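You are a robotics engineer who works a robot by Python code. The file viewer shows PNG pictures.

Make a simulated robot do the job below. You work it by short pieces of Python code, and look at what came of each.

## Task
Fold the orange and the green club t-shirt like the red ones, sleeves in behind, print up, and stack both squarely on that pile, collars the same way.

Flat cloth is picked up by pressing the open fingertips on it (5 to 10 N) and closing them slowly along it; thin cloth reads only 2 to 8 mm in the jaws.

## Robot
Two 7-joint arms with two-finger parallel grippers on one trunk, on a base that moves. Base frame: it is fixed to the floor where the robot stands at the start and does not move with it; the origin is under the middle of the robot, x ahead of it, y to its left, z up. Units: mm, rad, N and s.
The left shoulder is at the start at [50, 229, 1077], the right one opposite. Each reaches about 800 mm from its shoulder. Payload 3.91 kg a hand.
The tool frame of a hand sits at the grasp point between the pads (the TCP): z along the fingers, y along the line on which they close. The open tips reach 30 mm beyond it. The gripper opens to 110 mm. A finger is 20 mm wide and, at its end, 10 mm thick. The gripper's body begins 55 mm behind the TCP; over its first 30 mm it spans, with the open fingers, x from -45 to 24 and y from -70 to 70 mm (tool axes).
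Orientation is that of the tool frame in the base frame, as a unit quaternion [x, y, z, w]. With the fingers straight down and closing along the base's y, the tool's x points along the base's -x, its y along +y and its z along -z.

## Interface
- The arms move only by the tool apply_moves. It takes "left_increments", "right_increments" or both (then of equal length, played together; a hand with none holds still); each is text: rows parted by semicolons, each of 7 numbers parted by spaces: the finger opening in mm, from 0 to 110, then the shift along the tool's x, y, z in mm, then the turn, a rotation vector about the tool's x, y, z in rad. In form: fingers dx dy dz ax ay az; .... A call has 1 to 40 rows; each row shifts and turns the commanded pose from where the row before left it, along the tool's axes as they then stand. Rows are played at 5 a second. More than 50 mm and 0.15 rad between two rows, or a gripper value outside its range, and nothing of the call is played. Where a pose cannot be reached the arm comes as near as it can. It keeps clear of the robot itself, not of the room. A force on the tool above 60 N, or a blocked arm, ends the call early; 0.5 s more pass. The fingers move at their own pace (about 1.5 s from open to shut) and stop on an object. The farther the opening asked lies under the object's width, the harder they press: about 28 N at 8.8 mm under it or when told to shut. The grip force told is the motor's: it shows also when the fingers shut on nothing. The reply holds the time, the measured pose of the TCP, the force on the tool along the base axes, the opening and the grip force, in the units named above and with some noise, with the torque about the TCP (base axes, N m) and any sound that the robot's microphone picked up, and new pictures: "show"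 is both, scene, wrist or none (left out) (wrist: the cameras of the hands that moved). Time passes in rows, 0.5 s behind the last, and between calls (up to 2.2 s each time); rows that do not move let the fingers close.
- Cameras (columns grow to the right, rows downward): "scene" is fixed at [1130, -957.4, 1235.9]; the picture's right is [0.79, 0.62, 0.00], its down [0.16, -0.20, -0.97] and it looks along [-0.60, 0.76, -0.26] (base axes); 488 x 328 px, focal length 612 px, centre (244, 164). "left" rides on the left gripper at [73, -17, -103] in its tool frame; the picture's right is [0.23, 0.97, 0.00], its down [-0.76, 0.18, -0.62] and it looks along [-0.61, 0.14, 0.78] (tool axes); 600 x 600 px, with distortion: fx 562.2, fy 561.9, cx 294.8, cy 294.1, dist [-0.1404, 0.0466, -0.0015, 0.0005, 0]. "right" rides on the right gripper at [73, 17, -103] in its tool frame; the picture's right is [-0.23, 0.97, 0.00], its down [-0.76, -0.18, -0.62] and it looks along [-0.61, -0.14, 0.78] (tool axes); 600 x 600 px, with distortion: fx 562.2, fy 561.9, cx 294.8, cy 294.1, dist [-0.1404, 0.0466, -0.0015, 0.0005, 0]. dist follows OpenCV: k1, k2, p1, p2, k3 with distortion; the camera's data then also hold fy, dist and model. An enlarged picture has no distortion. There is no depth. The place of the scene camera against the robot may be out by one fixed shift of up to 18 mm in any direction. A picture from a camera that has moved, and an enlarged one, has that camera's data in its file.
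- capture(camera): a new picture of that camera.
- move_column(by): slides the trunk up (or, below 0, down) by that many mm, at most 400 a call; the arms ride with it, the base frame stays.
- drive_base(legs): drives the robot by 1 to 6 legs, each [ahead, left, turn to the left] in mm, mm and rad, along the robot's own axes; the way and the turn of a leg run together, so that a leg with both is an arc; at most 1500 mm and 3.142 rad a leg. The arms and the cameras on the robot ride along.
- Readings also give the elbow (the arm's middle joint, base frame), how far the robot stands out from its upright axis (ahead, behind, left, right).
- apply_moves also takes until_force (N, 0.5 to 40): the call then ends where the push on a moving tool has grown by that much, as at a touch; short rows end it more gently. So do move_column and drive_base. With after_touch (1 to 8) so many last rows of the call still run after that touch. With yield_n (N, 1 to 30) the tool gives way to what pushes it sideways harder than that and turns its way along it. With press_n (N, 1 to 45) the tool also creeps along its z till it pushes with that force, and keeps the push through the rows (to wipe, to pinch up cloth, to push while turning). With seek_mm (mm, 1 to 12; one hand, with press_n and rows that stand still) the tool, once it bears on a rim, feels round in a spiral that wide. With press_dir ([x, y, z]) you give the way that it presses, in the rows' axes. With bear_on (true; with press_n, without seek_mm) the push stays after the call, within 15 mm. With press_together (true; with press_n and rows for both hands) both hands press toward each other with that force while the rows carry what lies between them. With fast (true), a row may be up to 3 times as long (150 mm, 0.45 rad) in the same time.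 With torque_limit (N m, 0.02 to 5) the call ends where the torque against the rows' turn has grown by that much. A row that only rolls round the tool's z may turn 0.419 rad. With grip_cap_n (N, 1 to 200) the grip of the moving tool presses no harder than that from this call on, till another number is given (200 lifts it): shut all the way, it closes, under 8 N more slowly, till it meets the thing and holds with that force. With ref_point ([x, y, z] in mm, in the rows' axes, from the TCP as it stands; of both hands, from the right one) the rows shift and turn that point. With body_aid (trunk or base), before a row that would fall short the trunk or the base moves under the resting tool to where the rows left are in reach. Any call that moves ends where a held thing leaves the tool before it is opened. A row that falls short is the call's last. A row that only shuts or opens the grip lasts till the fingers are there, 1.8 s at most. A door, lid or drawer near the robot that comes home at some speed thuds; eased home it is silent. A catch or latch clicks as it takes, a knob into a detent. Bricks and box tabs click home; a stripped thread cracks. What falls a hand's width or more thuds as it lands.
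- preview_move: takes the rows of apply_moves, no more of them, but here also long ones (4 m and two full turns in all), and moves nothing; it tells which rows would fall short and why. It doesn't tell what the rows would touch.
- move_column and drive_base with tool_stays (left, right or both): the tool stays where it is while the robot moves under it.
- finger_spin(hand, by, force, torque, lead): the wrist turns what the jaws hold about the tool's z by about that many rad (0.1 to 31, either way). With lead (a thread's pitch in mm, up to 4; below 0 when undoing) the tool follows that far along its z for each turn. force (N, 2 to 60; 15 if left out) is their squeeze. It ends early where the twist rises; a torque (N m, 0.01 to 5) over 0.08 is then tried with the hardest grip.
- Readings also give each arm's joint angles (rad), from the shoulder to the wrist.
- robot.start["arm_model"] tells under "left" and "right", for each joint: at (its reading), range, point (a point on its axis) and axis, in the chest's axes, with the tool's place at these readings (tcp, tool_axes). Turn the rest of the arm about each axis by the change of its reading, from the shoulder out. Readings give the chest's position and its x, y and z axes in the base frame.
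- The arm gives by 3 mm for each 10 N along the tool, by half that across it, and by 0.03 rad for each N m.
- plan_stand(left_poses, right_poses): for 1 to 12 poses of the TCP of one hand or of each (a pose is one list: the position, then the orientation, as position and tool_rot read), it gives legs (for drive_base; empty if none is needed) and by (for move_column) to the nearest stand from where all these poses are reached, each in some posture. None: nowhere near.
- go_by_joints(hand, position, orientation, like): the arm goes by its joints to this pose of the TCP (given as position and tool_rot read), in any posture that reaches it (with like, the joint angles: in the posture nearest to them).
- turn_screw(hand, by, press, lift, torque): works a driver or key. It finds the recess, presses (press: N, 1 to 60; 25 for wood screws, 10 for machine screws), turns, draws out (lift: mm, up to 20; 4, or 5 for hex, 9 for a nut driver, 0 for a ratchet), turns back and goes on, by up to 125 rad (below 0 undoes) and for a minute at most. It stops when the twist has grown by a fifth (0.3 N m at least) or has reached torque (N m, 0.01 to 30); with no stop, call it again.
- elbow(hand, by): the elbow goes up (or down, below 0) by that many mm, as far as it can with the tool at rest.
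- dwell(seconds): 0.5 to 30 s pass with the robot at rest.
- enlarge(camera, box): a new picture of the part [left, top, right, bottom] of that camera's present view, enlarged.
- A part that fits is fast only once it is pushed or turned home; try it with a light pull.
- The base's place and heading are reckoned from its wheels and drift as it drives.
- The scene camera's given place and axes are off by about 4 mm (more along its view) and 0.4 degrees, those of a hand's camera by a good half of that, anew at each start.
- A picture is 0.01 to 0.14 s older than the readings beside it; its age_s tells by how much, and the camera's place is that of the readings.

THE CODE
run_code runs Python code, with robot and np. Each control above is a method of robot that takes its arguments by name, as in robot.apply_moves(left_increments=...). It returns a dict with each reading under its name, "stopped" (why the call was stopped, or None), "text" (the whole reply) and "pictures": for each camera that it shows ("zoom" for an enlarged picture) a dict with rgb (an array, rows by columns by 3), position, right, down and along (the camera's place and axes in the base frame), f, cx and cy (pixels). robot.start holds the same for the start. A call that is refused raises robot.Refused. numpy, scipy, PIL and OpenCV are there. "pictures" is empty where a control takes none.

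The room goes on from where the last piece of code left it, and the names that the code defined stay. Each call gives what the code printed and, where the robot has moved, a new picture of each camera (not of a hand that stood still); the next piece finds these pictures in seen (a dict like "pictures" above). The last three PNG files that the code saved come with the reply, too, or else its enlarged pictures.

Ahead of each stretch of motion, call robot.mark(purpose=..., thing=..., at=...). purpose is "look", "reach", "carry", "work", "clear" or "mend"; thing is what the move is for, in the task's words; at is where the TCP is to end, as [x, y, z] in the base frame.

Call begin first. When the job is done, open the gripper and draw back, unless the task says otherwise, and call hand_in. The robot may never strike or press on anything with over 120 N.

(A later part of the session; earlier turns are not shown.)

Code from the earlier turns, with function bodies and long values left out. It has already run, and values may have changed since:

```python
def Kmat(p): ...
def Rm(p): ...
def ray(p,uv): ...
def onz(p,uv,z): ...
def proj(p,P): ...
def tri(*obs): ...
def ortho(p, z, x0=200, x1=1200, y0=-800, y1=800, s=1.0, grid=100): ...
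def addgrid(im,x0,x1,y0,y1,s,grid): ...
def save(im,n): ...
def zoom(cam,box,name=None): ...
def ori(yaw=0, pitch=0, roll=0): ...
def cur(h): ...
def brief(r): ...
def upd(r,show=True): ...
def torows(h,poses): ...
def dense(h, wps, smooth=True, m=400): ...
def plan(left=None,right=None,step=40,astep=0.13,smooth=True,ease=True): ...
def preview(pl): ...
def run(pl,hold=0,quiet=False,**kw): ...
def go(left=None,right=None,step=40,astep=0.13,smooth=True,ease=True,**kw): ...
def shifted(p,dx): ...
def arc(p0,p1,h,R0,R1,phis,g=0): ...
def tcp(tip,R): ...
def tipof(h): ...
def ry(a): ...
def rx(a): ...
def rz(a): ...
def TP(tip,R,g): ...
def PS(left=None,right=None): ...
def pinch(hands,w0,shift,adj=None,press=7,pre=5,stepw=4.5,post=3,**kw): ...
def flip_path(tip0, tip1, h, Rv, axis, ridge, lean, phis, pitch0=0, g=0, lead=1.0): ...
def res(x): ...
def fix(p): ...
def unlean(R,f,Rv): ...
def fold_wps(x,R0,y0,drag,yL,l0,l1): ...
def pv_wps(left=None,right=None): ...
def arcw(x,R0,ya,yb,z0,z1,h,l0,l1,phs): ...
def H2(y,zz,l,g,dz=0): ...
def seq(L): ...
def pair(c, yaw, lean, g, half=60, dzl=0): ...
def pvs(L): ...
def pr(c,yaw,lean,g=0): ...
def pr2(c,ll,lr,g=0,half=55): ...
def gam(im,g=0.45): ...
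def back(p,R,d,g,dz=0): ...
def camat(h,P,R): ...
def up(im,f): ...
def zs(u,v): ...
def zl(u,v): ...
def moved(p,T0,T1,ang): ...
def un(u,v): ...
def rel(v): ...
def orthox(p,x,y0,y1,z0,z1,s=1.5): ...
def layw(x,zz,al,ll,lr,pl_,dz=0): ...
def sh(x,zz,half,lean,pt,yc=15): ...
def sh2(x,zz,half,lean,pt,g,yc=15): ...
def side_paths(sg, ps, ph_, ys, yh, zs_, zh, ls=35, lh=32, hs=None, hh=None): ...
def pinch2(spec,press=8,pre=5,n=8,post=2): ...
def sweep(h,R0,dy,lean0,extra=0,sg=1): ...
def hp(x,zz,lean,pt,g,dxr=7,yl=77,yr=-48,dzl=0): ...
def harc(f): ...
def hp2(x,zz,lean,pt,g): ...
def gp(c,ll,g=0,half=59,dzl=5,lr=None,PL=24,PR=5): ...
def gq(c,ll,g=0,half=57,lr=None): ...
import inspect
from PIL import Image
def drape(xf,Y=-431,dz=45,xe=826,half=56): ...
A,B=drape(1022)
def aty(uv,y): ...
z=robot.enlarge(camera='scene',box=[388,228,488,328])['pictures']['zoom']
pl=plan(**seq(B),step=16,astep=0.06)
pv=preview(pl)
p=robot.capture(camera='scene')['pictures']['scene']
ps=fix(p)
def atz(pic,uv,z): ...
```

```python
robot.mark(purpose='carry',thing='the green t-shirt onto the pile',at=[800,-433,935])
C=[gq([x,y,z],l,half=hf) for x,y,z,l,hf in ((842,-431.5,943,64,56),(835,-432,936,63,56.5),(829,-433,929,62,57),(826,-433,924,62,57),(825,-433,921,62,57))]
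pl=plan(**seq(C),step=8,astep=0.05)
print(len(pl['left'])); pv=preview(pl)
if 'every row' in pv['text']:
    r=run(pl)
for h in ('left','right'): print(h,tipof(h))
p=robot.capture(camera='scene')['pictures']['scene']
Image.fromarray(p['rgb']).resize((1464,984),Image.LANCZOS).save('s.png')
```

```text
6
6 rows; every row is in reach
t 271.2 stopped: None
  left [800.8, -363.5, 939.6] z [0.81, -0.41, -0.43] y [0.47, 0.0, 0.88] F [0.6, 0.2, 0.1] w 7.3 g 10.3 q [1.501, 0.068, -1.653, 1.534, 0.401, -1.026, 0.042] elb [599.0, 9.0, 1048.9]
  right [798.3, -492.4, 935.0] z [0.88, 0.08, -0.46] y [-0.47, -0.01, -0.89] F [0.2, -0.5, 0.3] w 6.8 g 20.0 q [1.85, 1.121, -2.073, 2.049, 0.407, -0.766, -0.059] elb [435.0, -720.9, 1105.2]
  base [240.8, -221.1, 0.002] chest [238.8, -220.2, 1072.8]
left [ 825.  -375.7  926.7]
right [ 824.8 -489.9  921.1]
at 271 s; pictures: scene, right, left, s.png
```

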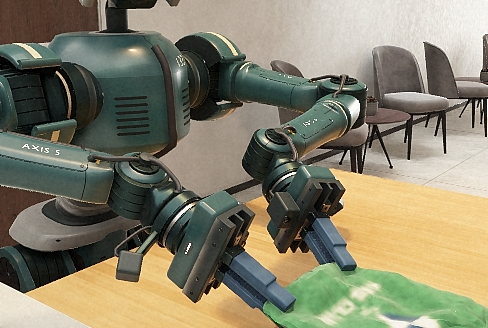

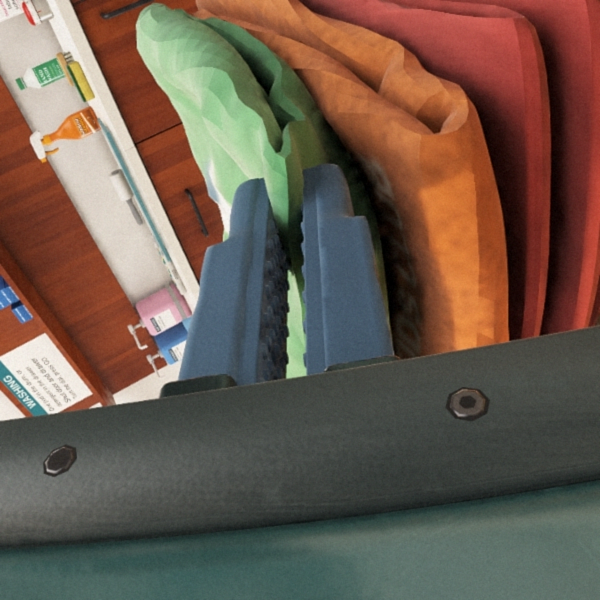

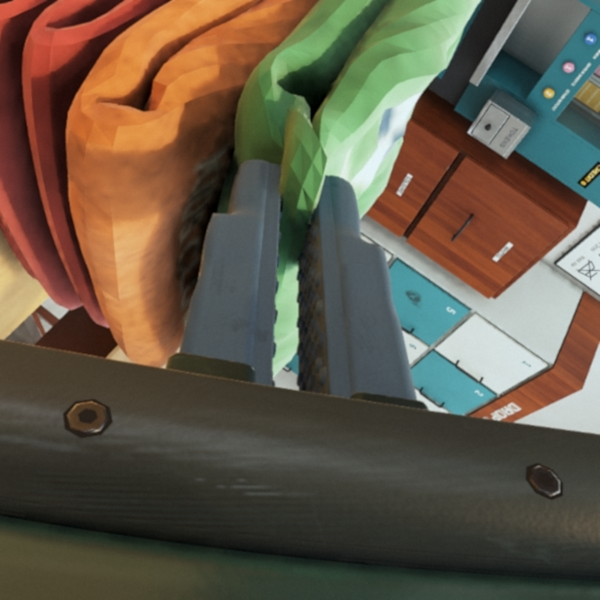

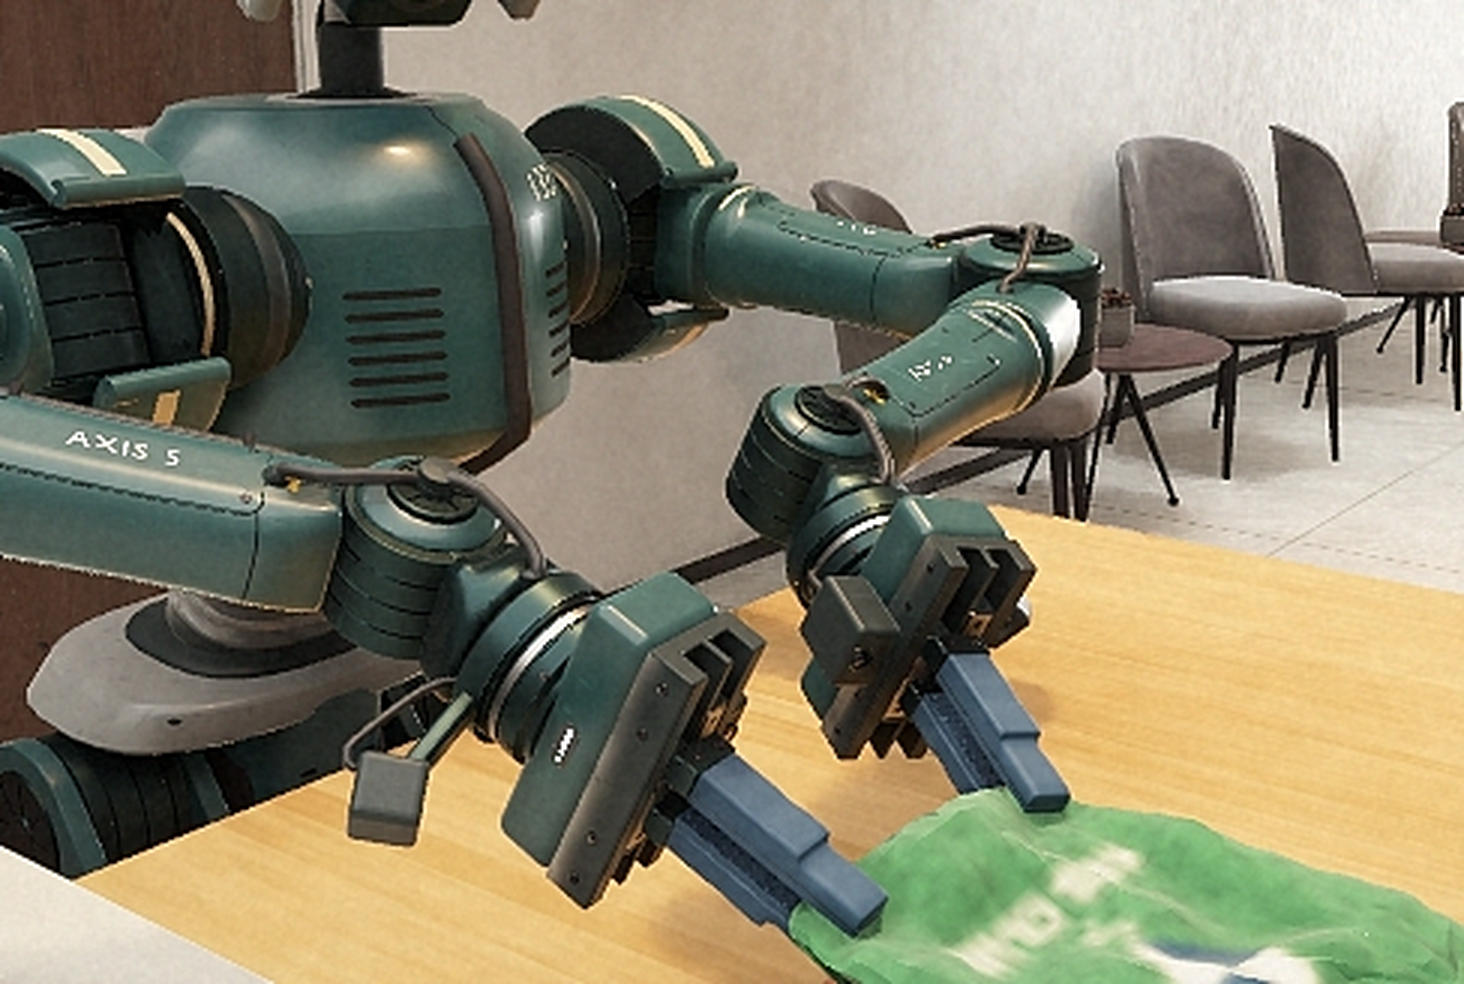

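```python
W={}
for h in ('left','right'):
    p0,R0,_=C[-1][h]
    W[h]=[back(p0,R0,d,g,dz) for d,g,dz in ((0,14,0),(0,24,0),(3,24,0),(14,24,0),(30,24,1),(45,24,2))]
robot.mark(purpose='clear',thing='the green t-shirt',at=[float(v) for v in W['right'][-1][0]])
pv=preview(W)
if 'every row' in pv['text']:
    r=run(W)
for h in ('left','right'): print(h,tipof(h))
p=robot.capture(camera='scene')['pictures']['scene']
Image.fromarray(p['rgb']).resize((1464,984),Image.LANCZOS).save('s.png')
```

```text
6 rows; every row is in reach
t 273.1 stopped: None
  left [764.9, -345.0, 960.6] z [0.81, -0.41, -0.43] y [0.47, -0.01, 0.89] F [0.5, 0.2, -0.1] w 23.9 g 0.1 q [1.531, 0.147, -1.628, 1.735, 0.41, -1.143, 0.059] elb [599.1, 33.2, 1059.0]
  right [759.1, -496.5, 957.7] z [0.88, 0.09, -0.47] y [-0.47, 0.01, -0.88] F [0.2, -0.4, 0.4] w 23.8 g 0.2 q [1.925, 1.243, -2.063, 2.201, 0.494, -0.829, -0.147] elb [400.0, -737.8, 1104.0]
  base [240.8, -221.1, 0.002] chest [238.9, -220.1, 1072.8]
left [ 789.1 -357.3  947.8]
right [ 785.4 -493.8  943.5]
at 273 s; pictures: scene, right, left, s.png
```

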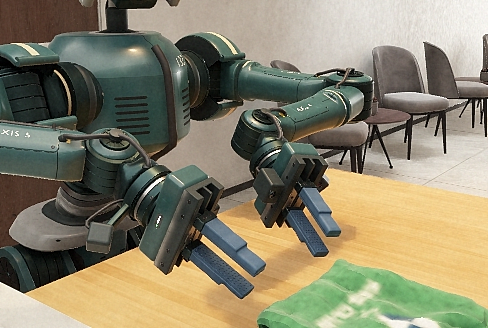

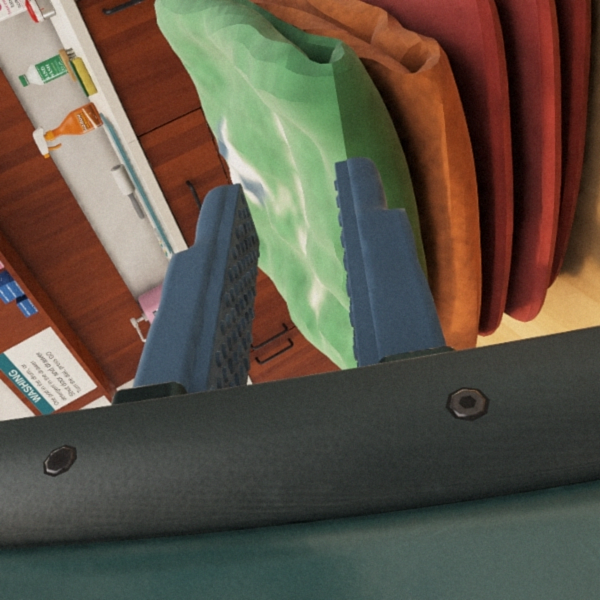

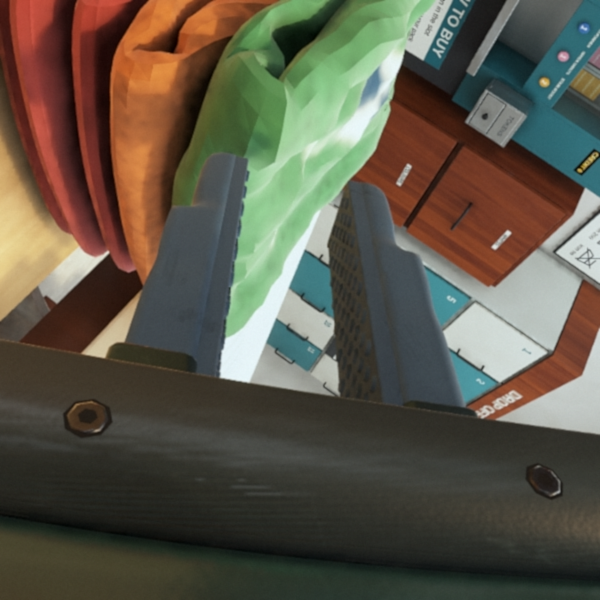

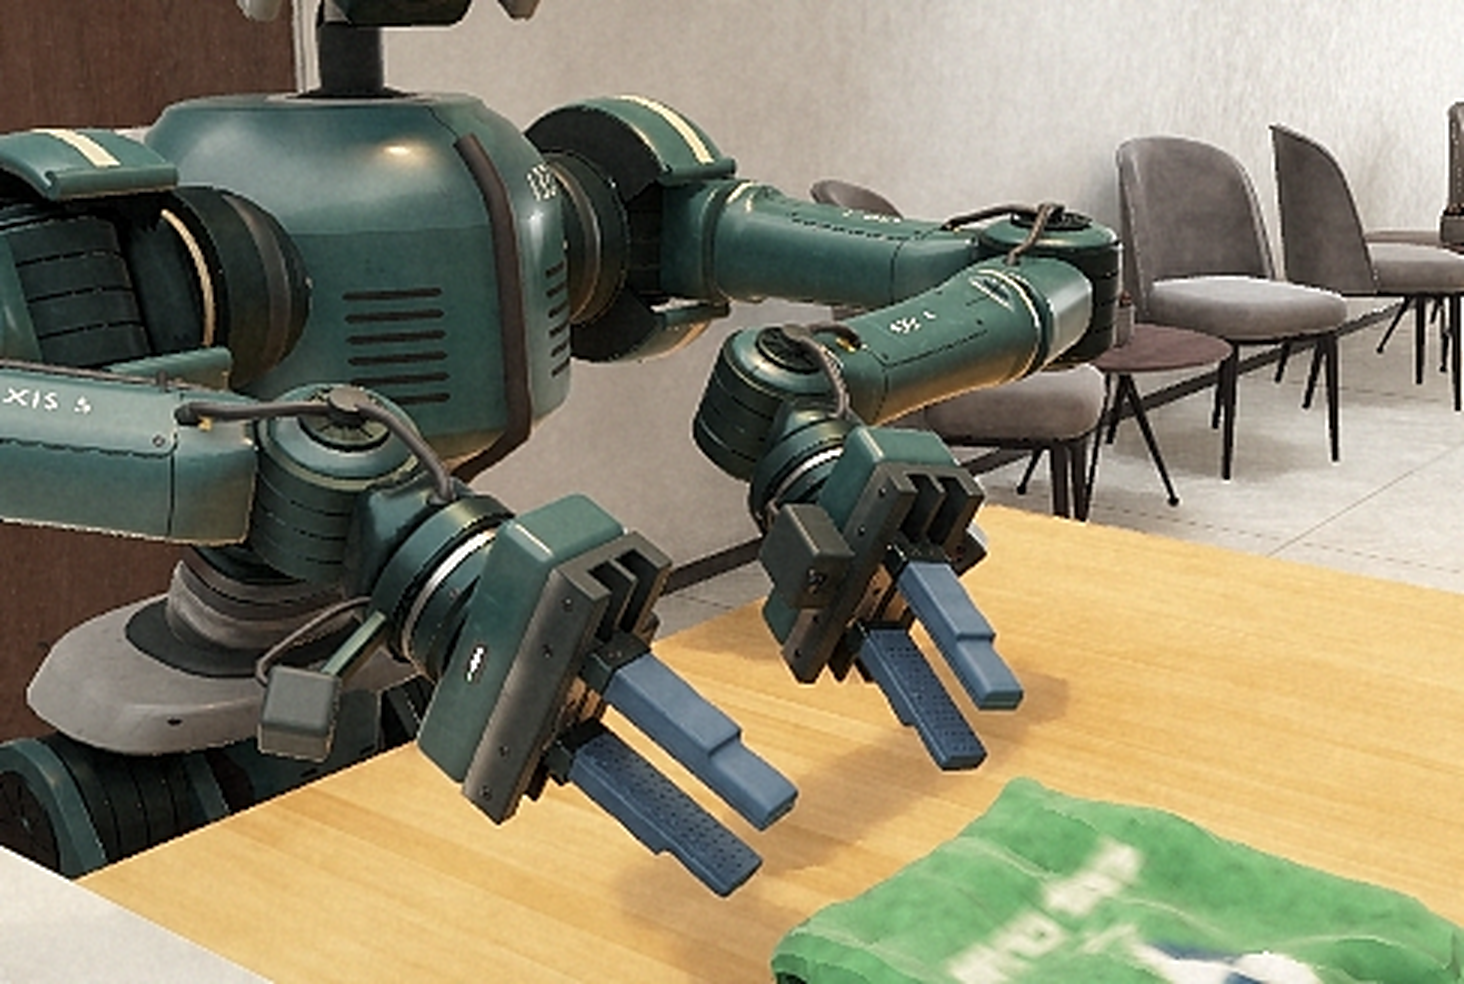

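```python
def camof(h,tp):
    pos,R,_=tp; M=R.as_matrix(); s=1 if h=='right' else -1
    d=dict(seen[h]); 
    p0,R0=cur(h); M0=R0.as_matrix()
    d['position']=pos+M@M0.T@(np.array(seen[h]['position'])-p0)
    for k in ('right','down','along'): d[k]=M@M0.T@np.array(seen[h][k])
    return d
PP=[[803,-346,930],[803,-516,930],[1020,-346,930],[1020,-516,930],[1020,-346,801],[1020,-520,801],[803,-346,801],[803,-520,801]]
cands={'right':[([770,-490,1110],40,-5),([770,-490,1130],35,-10),([760,-500,1120],40,-5),([780,-480,1130],32,-12)],
       'left':[([780,-270,1080],30,8),([780,-280,1110],30,5),([770,-280,1110],35,5),([790,-250,1090],28,8)]}
for h,L in cands.items():
    for t,l,pt in L:
        tp=TP(np.array(t,float),ry(-l)*ori(90 if h=='right' else -90,pt),100)
        print(h,t,l,pt,proj(camof(h,tp),PP).round().astype(int).tolist())
```

```text
right [770, -490, 1110] 40 -5 [[491, 276], [472, -17], [254, 225], [194, 23], [342, 165], [305, -21], [563, 189], [563, -62]]
right [770, -490, 1130] 35 -10 [[484, 288], [458, 12], [246, 257], [189, 61], [327, 200], [289, 26], [540, 211], [529, -20]]
right [760, -500, 1120] 40 -5 [[484, 278], [465, 2], [257, 228], [200, 34], [342, 169], [306, -10], [555, 194], [553, -45]]
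right [780, -480, 1130] 32 -12 [[484, 287], [455, 6], [236, 266], [178, 66], [315, 210], [276, 34], [533, 213], [517, -17]]
left [780, -270, 1080] 30 8 [[170, 134], [154, 332], [461, 113], [383, 275], [366, 32], [315, 192], [108, 30], [107, 224]]
left [780, -280, 1110] 30 5 [[152, 106], [138, 313], [434, 99], [366, 266], [344, 30], [299, 190], [96, 21], [94, 216]]
left [770, -280, 1110] 35 5 [[140, 104], [130, 313], [411, 86], [348, 252], [316, 20], [276, 180], [71, 19], [75, 217]]
left [790, -250, 1090] 28 8 [[155, 156], [144, 340], [444, 135], [371, 289], [358, 53], [309, 206], [104, 52], [105, 234]]
at 273 s; pictures: none, as the robot has not moved
```

```python
tr=TP(np.array([770,-500,1130.]),ry(-36)*ori(90,-8),100)
tl=TP(np.array([775,-262,1105.]),ry(-30)*ori(-90,7),100)
print(proj(camof('right',tr),PP).round().astype(int).tolist()); print(proj(camof('left',tl),PP).round().astype(int).tolist())
pl=plan(left=[tl],right=[tr],step=35,astep=0.11)
pv=preview(pl)
if 'every row' in pv['text']:
    robot.mark(purpose='clear',thing='the pile of t-shirts',at=[float(v) for v in tr[0]])
    r=run(pl,hold=2)
    p=robot.capture(camera='scene')['pictures']['scene']
    Image.fromarray(p['rgb']).resize((1464,984),Image.LANCZOS).save('s.png')
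```

```text
[[487, 289], [466, 18], [252, 252], [196, 59], [333, 193], [295, 19], [546, 208], [538, -21]]
[[162, 127], [148, 319], [438, 111], [369, 269], [350, 36], [304, 191], [105, 33], [104, 220]]
7 rows; every row is in reach
t 275.5 stopped: None
  left [760.1, -258.3, 1130.5] z [0.49, -0.12, -0.86] y [0.87, 0.01, 0.5] F [0.2, -0.1, -0.1] w 99.5 g 0.1 q [1.908, 0.138, -1.304, 1.363, 1.384, -1.649, -0.377] elb [579.9, 31.2, 1182.0]
  right [752.0, -495.8, 1154.0] z [0.59, -0.14, -0.8] y [-0.81, -0.0, -0.59] F [0.1, -0.4, 0.1] w 99.7 g 0.0 q [2.384, 0.878, -1.881, 1.749, 1.564, -1.484, -0.719] elb [437.9, -676.1, 1225.1]
  base [240.8, -221.1, 0.002] chest [238.7, -220.3, 1074.7]
at 276 s; pictures: scene, right, left, s.png
```

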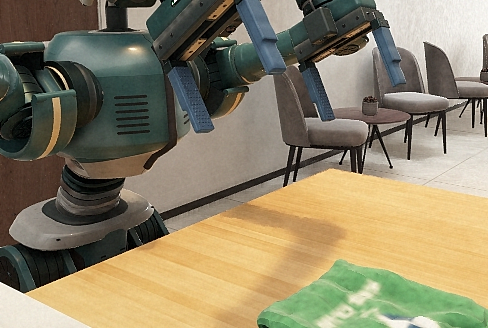

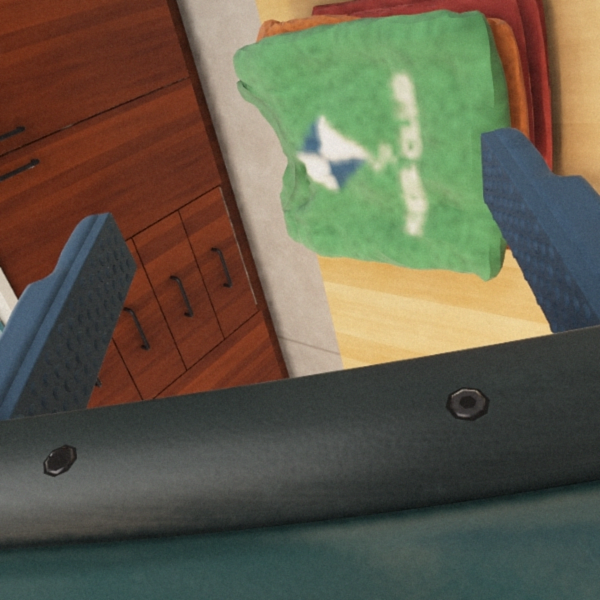

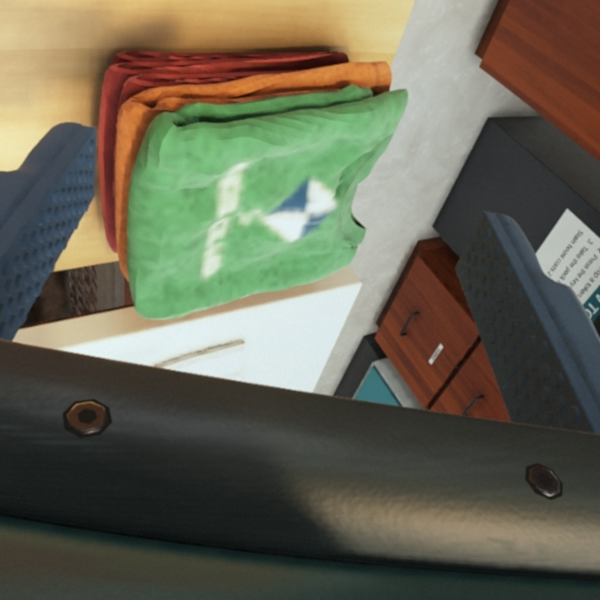

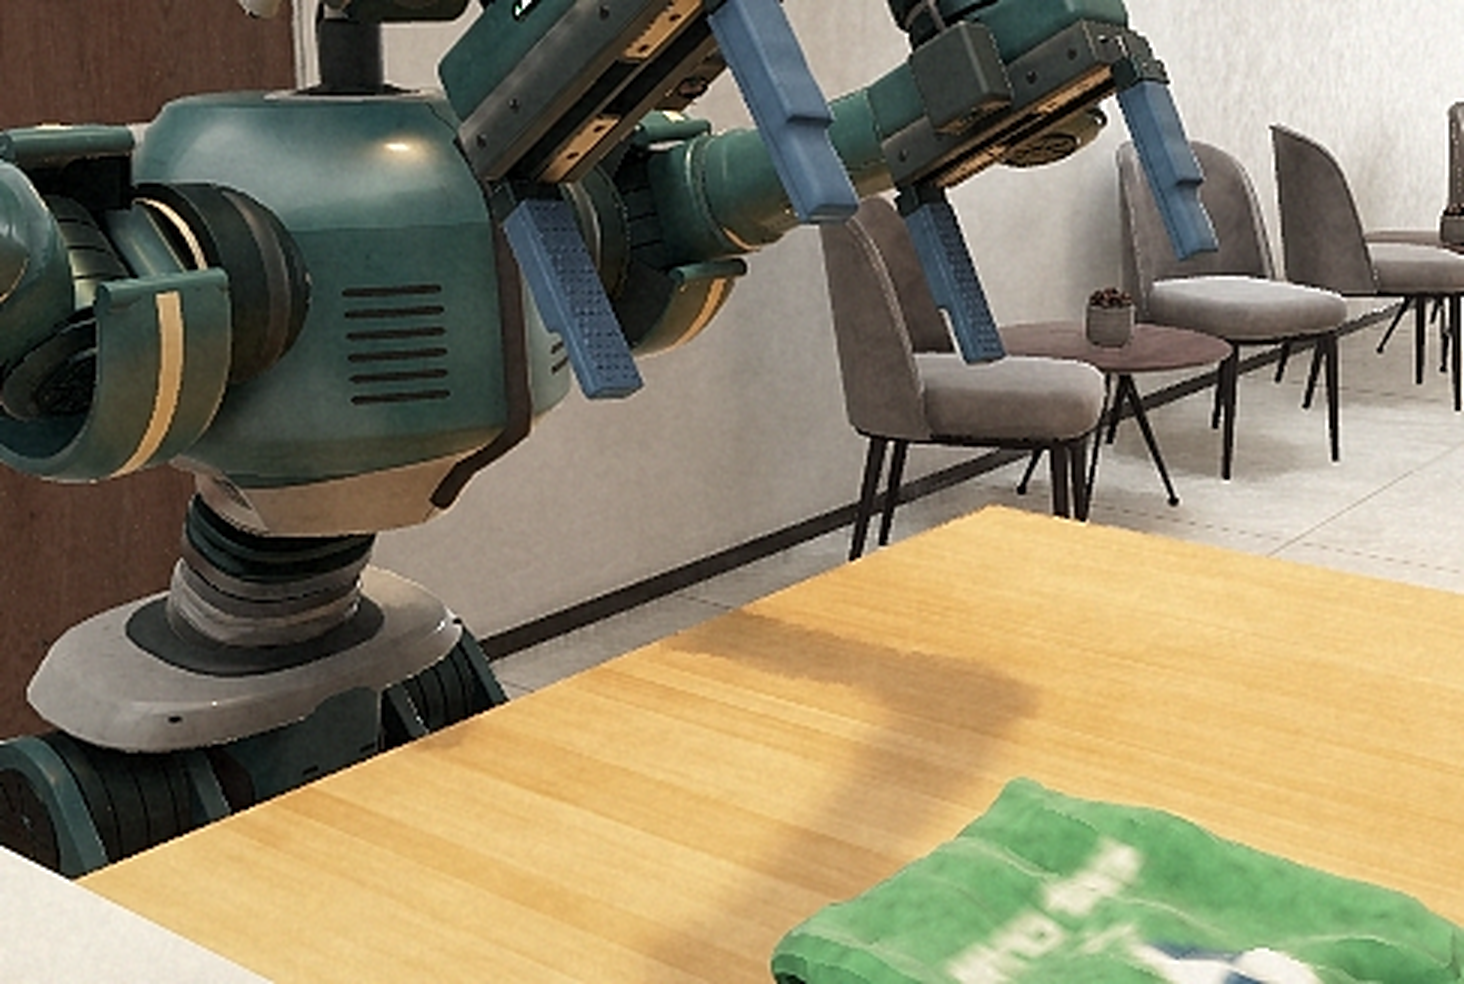

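```python
zl=robot.enlarge(camera='left',box=[80,10,420,350])['pictures']['zoom']
zr=robot.enlarge(camera='right',box=[220,0,570,350])['pictures']['zoom']
print(zl['rgb'].shape,zr['rgb'].shape)
Image.fromarray(zl['rgb']).resize((1200,1200),Image.LANCZOS).save('zl.png')
Image.fromarray(zr['rgb']).resize((1200,1200),Image.LANCZOS).save('zr.png')
L,R_=seen['left'],seen['right']
for nm,a,b in (('logo centre',(306,211),(329,160)),('K',(238,168),(415,232)),('B',(208,272),(401,78)),('fold R',(145,316),(482,14)),('fold L',(160,115),(495,278)),('shoulder L',(407,92),(290,233)),('shoulder R',(352,257),(238,52))):
    print(nm,tri((L,a),(R_,b)))
```

```text
(600, 600, 3) (600, 600, 3)
logo centre (array([ 922.6, -431. ,  926.4]), [4.1, 4.1])
K (array([ 856.1, -381.9,  929.3]), [2.1, 2.1])
B (array([ 852.9, -485.1,  922.8]), [0.8, 0.8])
fold R (array([ 799.4, -516.7,  926.3]), [3.2, 3.2])
fold L (array([ 804.7, -346.7,  917. ]), [1.5, 1.5])
shoulder L (array([1008.5, -347.1,  896.8]), [4.4, 4.4])
shoulder R (array([1003.9, -511.9,  911.2]), [6.6, 6.6])
at 276 s; pictures: zl.png, zr.png
```

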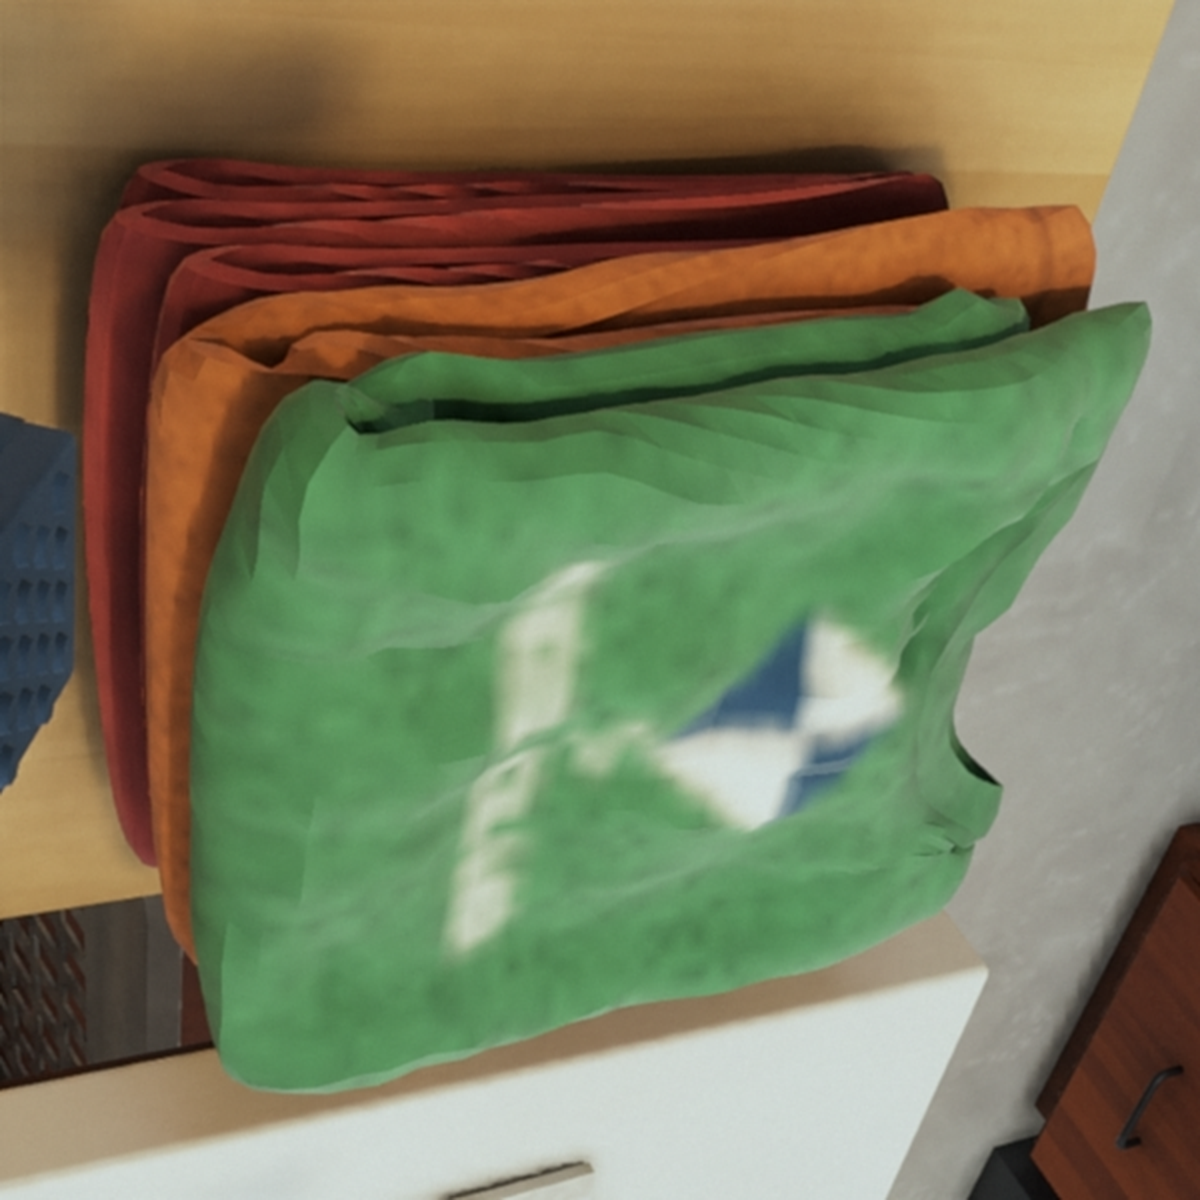

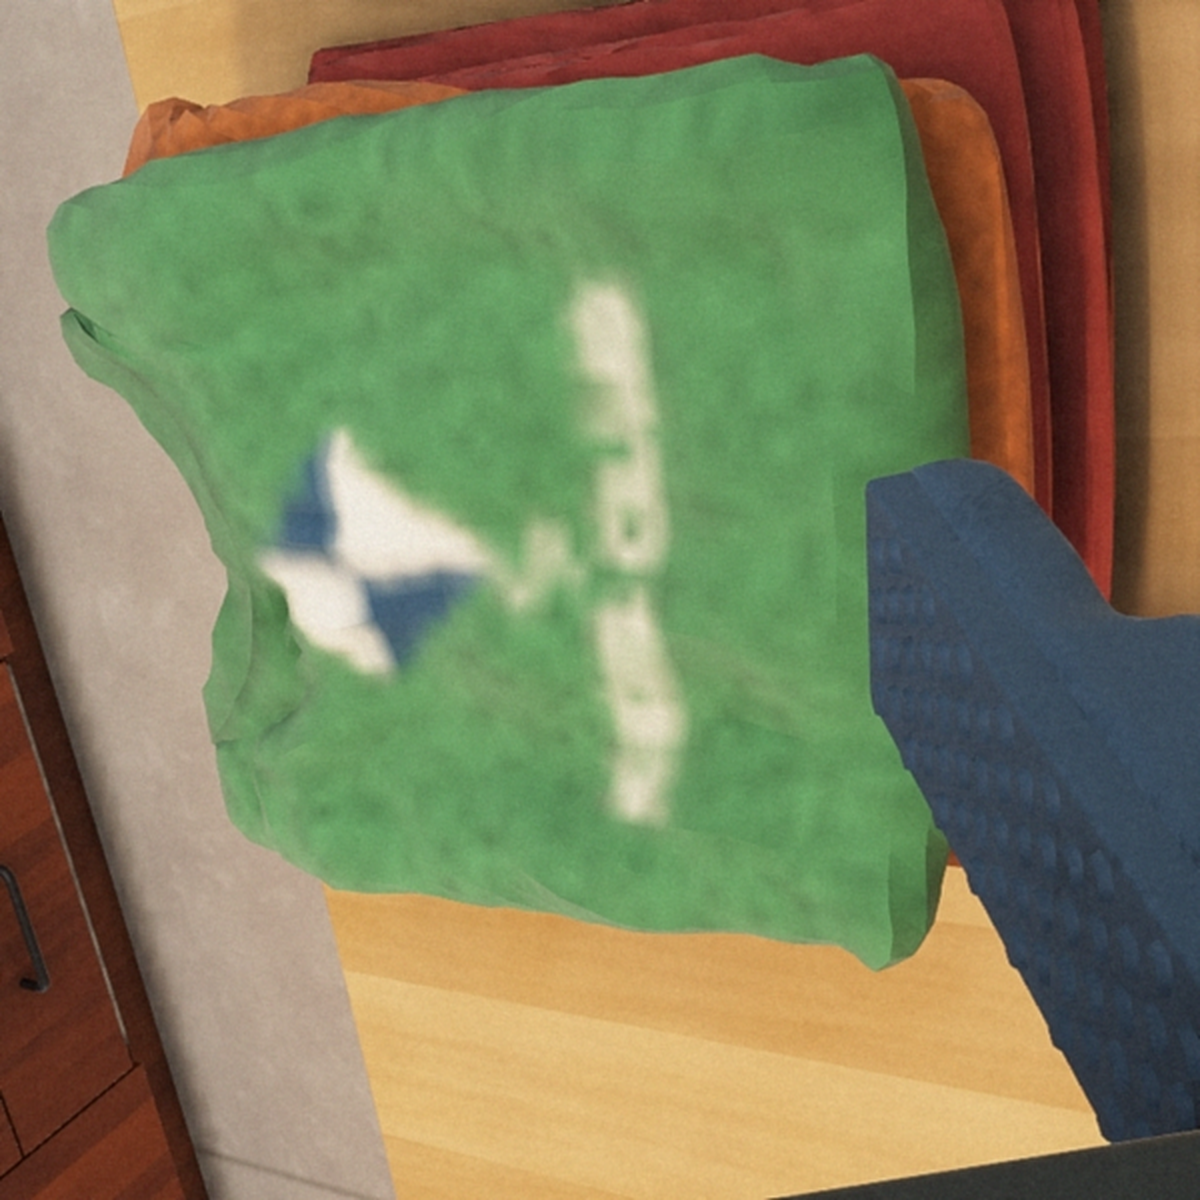

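```python
z1=robot.enlarge(camera='left',box=[300,45,420,165])['pictures']['zoom']
Image.fromarray(z1['rgb']).resize((1000,1000),Image.LANCZOS).save('z1.png')
o=ortho(seen['right'],920,760,1060,-580,-290,3.0,50)
o2=ortho(seen['left'],920,760,1060,-580,-290,3.0,50)
Image.fromarray(np.concatenate([o,o2],1)).save('o.png')
for nm,uv in (('hem corner',(80+1020*340/1200,10+300*340/1200)),('bump',(80+960*340/1200,10+290*340/1200)),('orange hem',(80+1080*340/1200,10+208*340/1200)),('red far',(80+935*340/1200,10+178*340/1200)),('shoulder',(80+1145*340/1200,10+303*340/1200))):
    o_,v=ray(seen['left'],uv); print(nm,[(o_+v*(y-o_[1])/v[1]).round() for y in (-335,-345,-355)])
```

```text
hem corner [array([ 952., -335.,  924.]), array([ 968., -345.,  907.]), array([ 984., -355.,  890.])]
bump [array([ 941., -335.,  920.]), array([ 955., -345.,  902.]), array([ 970., -355.,  885.])]
orange hem [array([ 995., -335.,  886.]), array([1014., -345.,  866.]), array([1032., -355.,  846.])]
red far [array([ 965., -335.,  872.]), array([ 981., -345.,  852.]), array([ 997., -355.,  832.])]
shoulder [array([ 983., -335.,  926.]), array([1001., -345.,  909.]), array([1019., -355.,  892.])]
at 276 s; pictures: z1.png, o.png
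```

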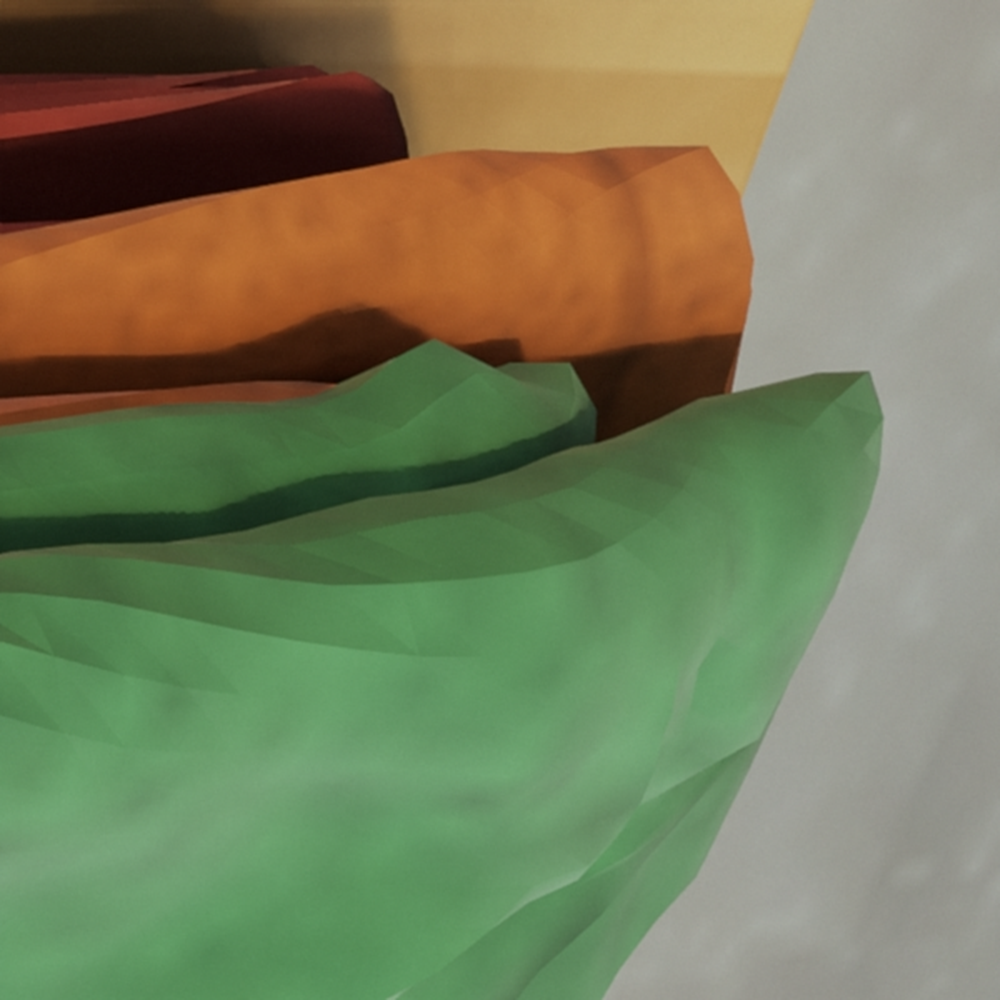

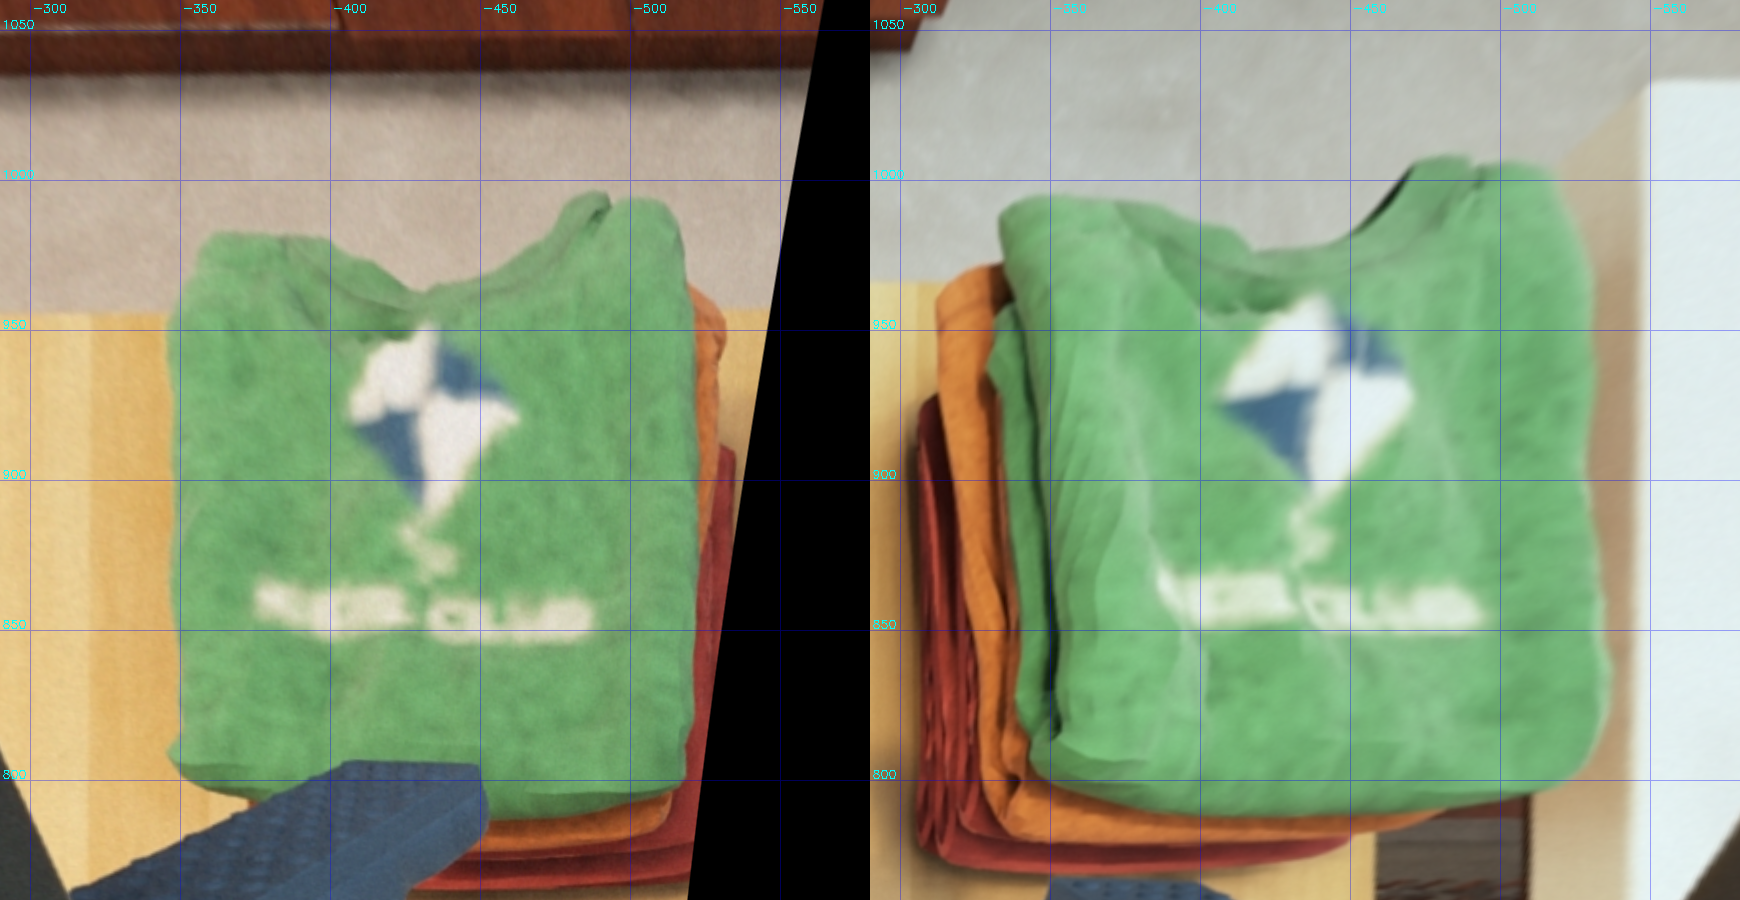

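```python
acc=[]
for i in range(4):
    acc.append(robot.enlarge(camera='left',box=[315,60,395,140])['pictures']['zoom']['rgb'].astype(float))
a=np.mean(acc,0)/255
a=(np.clip(a*1.25,0,1)**0.7*255).astype(np.uint8)
Image.fromarray(a).resize((1200,1200),Image.LANCZOS).save('z1.png')
acc=[]
for i in range(4):
    acc.append(robot.enlarge(camera='left',box=[140,0,400,260])['pictures']['zoom']['rgb'].astype(float))
a=np.mean(acc,0)/255
a=(np.clip(a*1.25,0,1)**0.7*255).astype(np.uint8)
Image.fromarray(a[100:400]).resize((1800,900),Image.LANCZOS).save('z2.png')
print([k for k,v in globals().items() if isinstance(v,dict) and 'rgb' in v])
```

```text
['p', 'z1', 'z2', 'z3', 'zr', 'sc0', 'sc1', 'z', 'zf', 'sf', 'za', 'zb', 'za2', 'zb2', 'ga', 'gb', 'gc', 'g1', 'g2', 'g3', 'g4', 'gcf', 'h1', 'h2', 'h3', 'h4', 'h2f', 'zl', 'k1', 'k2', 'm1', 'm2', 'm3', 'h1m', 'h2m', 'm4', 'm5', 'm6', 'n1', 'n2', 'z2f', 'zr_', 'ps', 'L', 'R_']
at 276 s; pictures: z1.png, z2.png
```

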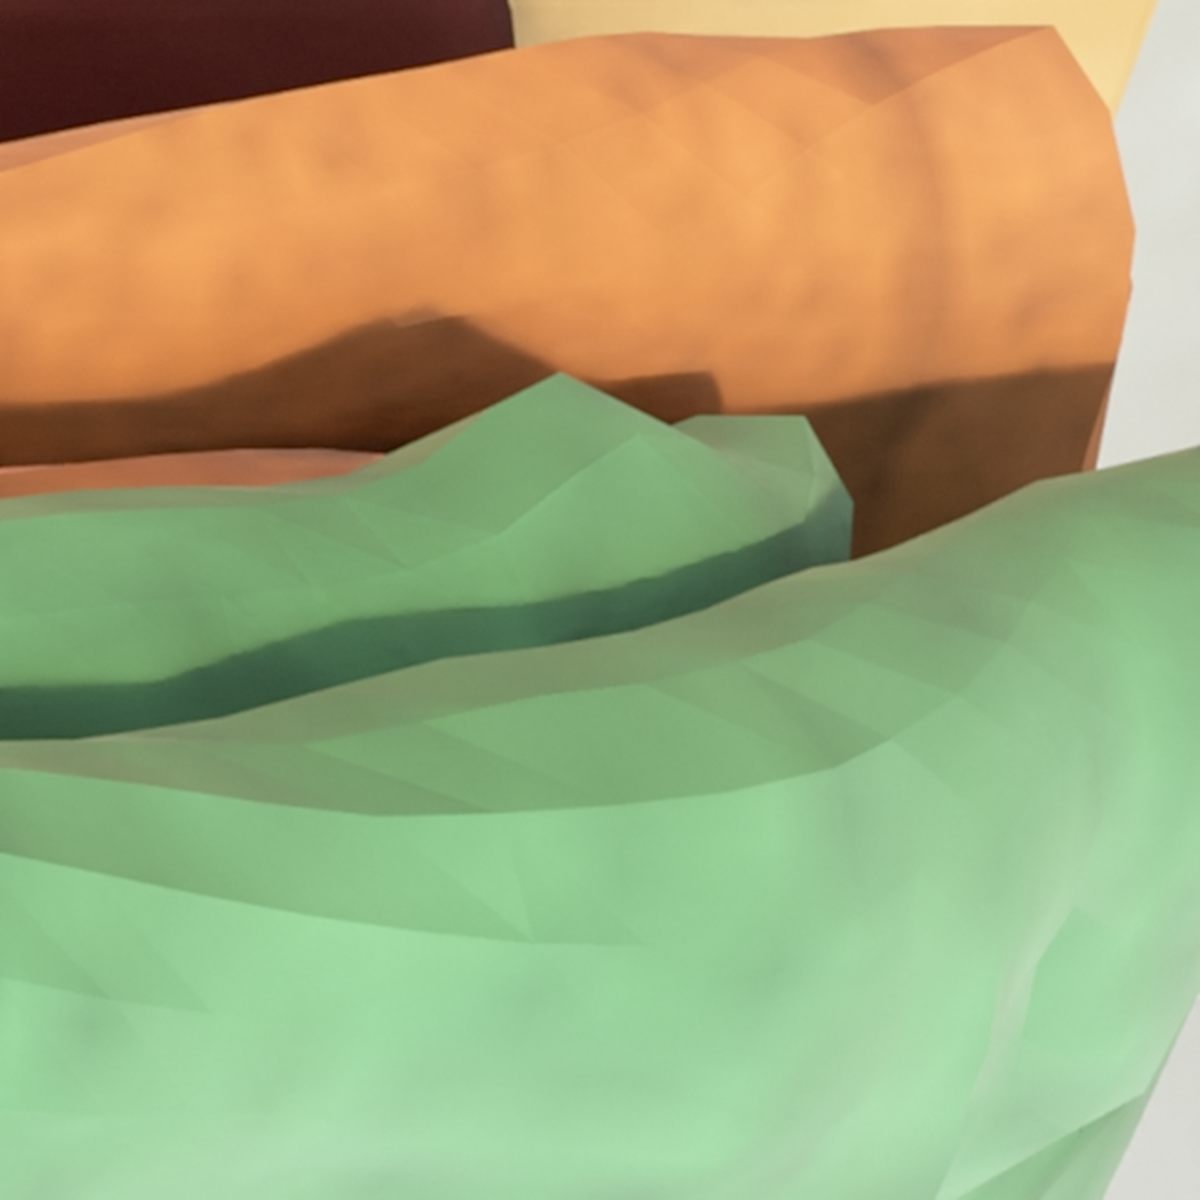

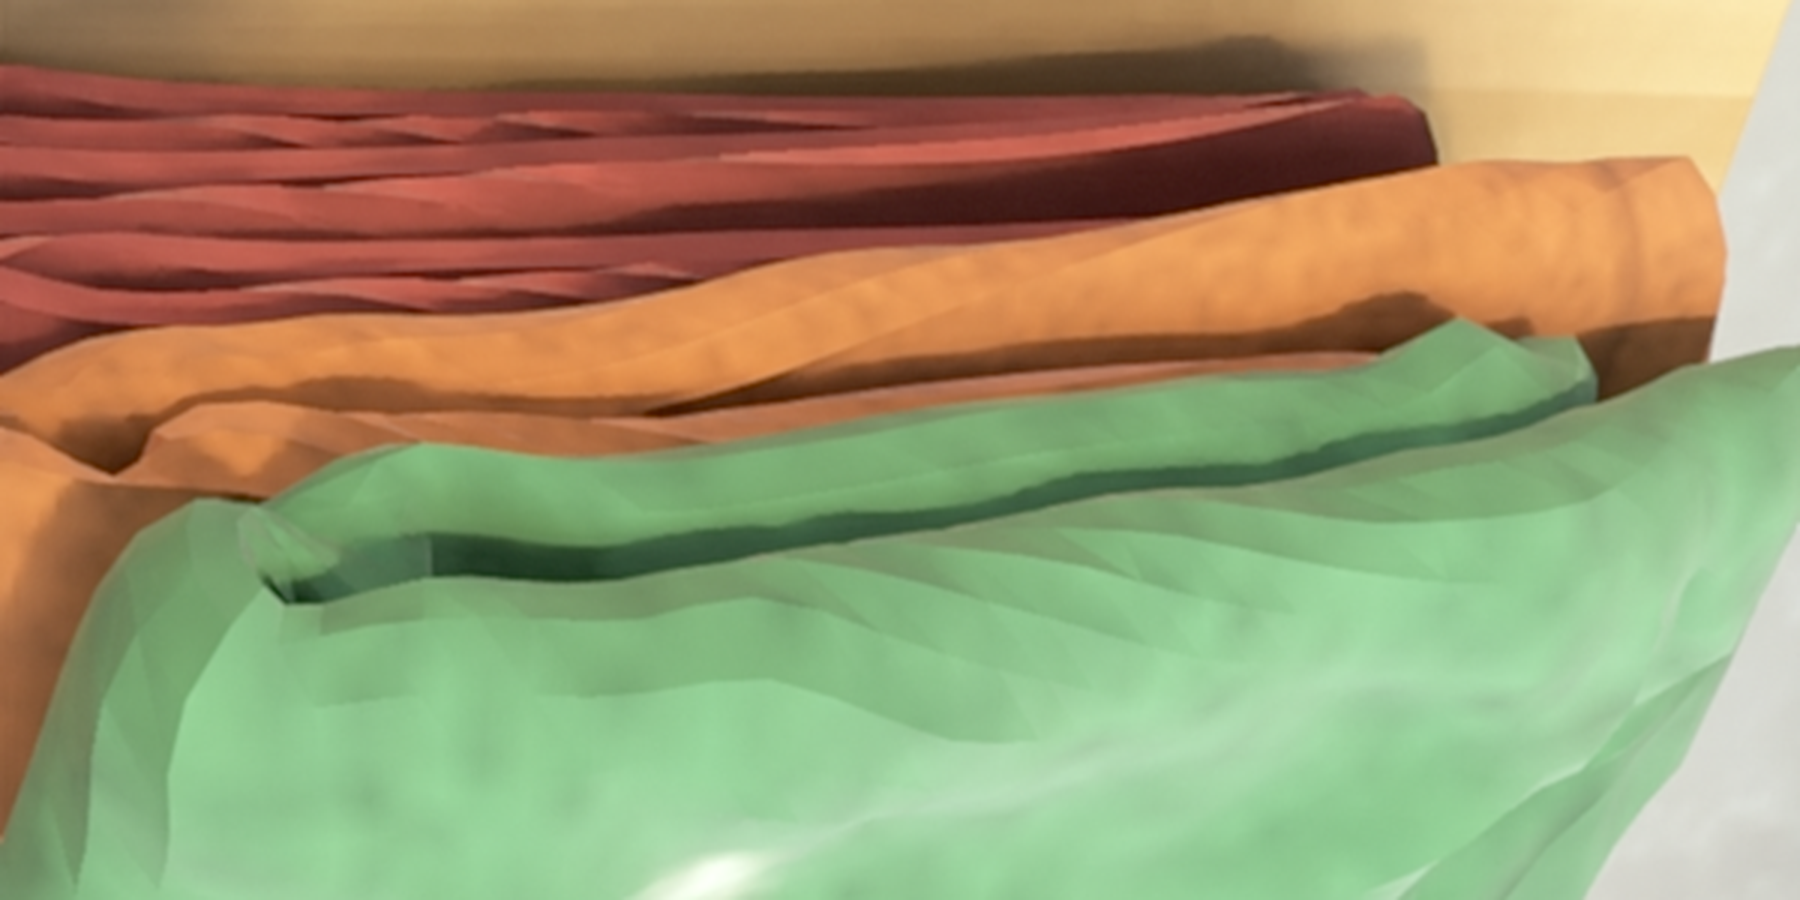

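```python
a=robot.capture(camera='left')['pictures']['left']; b=robot.capture(camera='right')['pictures']['right']
for nm,uv,z in (('red1 near-left',(121,55),812),('red2 near-left',(115,68),830),('red3 near-left',(134,82),848),('orange near-left',(133,106),878),('green near-left',(168,119),912)):
    print(nm,onz(a,uv,z).round())
for nm,uv,z in (('red far-right',(312,15),820),('orange near-right',(500,25),880),('green near-right',(480,13),920)):
    print(nm,onz(b,uv,z).round())
def gm(im):
    im=im.astype(int); return (im[...,1]>im[...,0]+25)&(im[...,1]>im[...,2]+15)
for h,n in (('left',a),('right',b)):
    m0=gm(L['rgb'] if h=='left' else R_['rgb'])[:330]; m1=gm(n['rgb'])[:330]
    print(h,np.argwhere(m0).mean(0).round(1),np.argwhere(m1).mean(0).round(1),m0.sum(),m1.sum())
for h in ('left','right'): print(h,tipof(h))
```

```text
red1 near-left [ 812. -359.  812.]
red2 near-left [ 803. -360.  830.]
red3 near-left [ 811. -362.  848.]
orange near-left [ 802. -363.  878.]
green near-left [ 813. -353.  912.]
red far-right [ 988. -522.  820.]
orange near-right [ 804. -504.  880.]
green near-right [ 800. -517.  920.]
left [195.4 248.9] [196.  248.6] 41374 40763
right [133.9 387. ] [134. 387.] 47469 47866
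left [ 774.9 -262.  1104.7]
right [ 769.6 -500.  1130.1]
at 276 s; pictures: none, as the robot has not moved
```

Request:
hand_in()

```text
Handed in.
```

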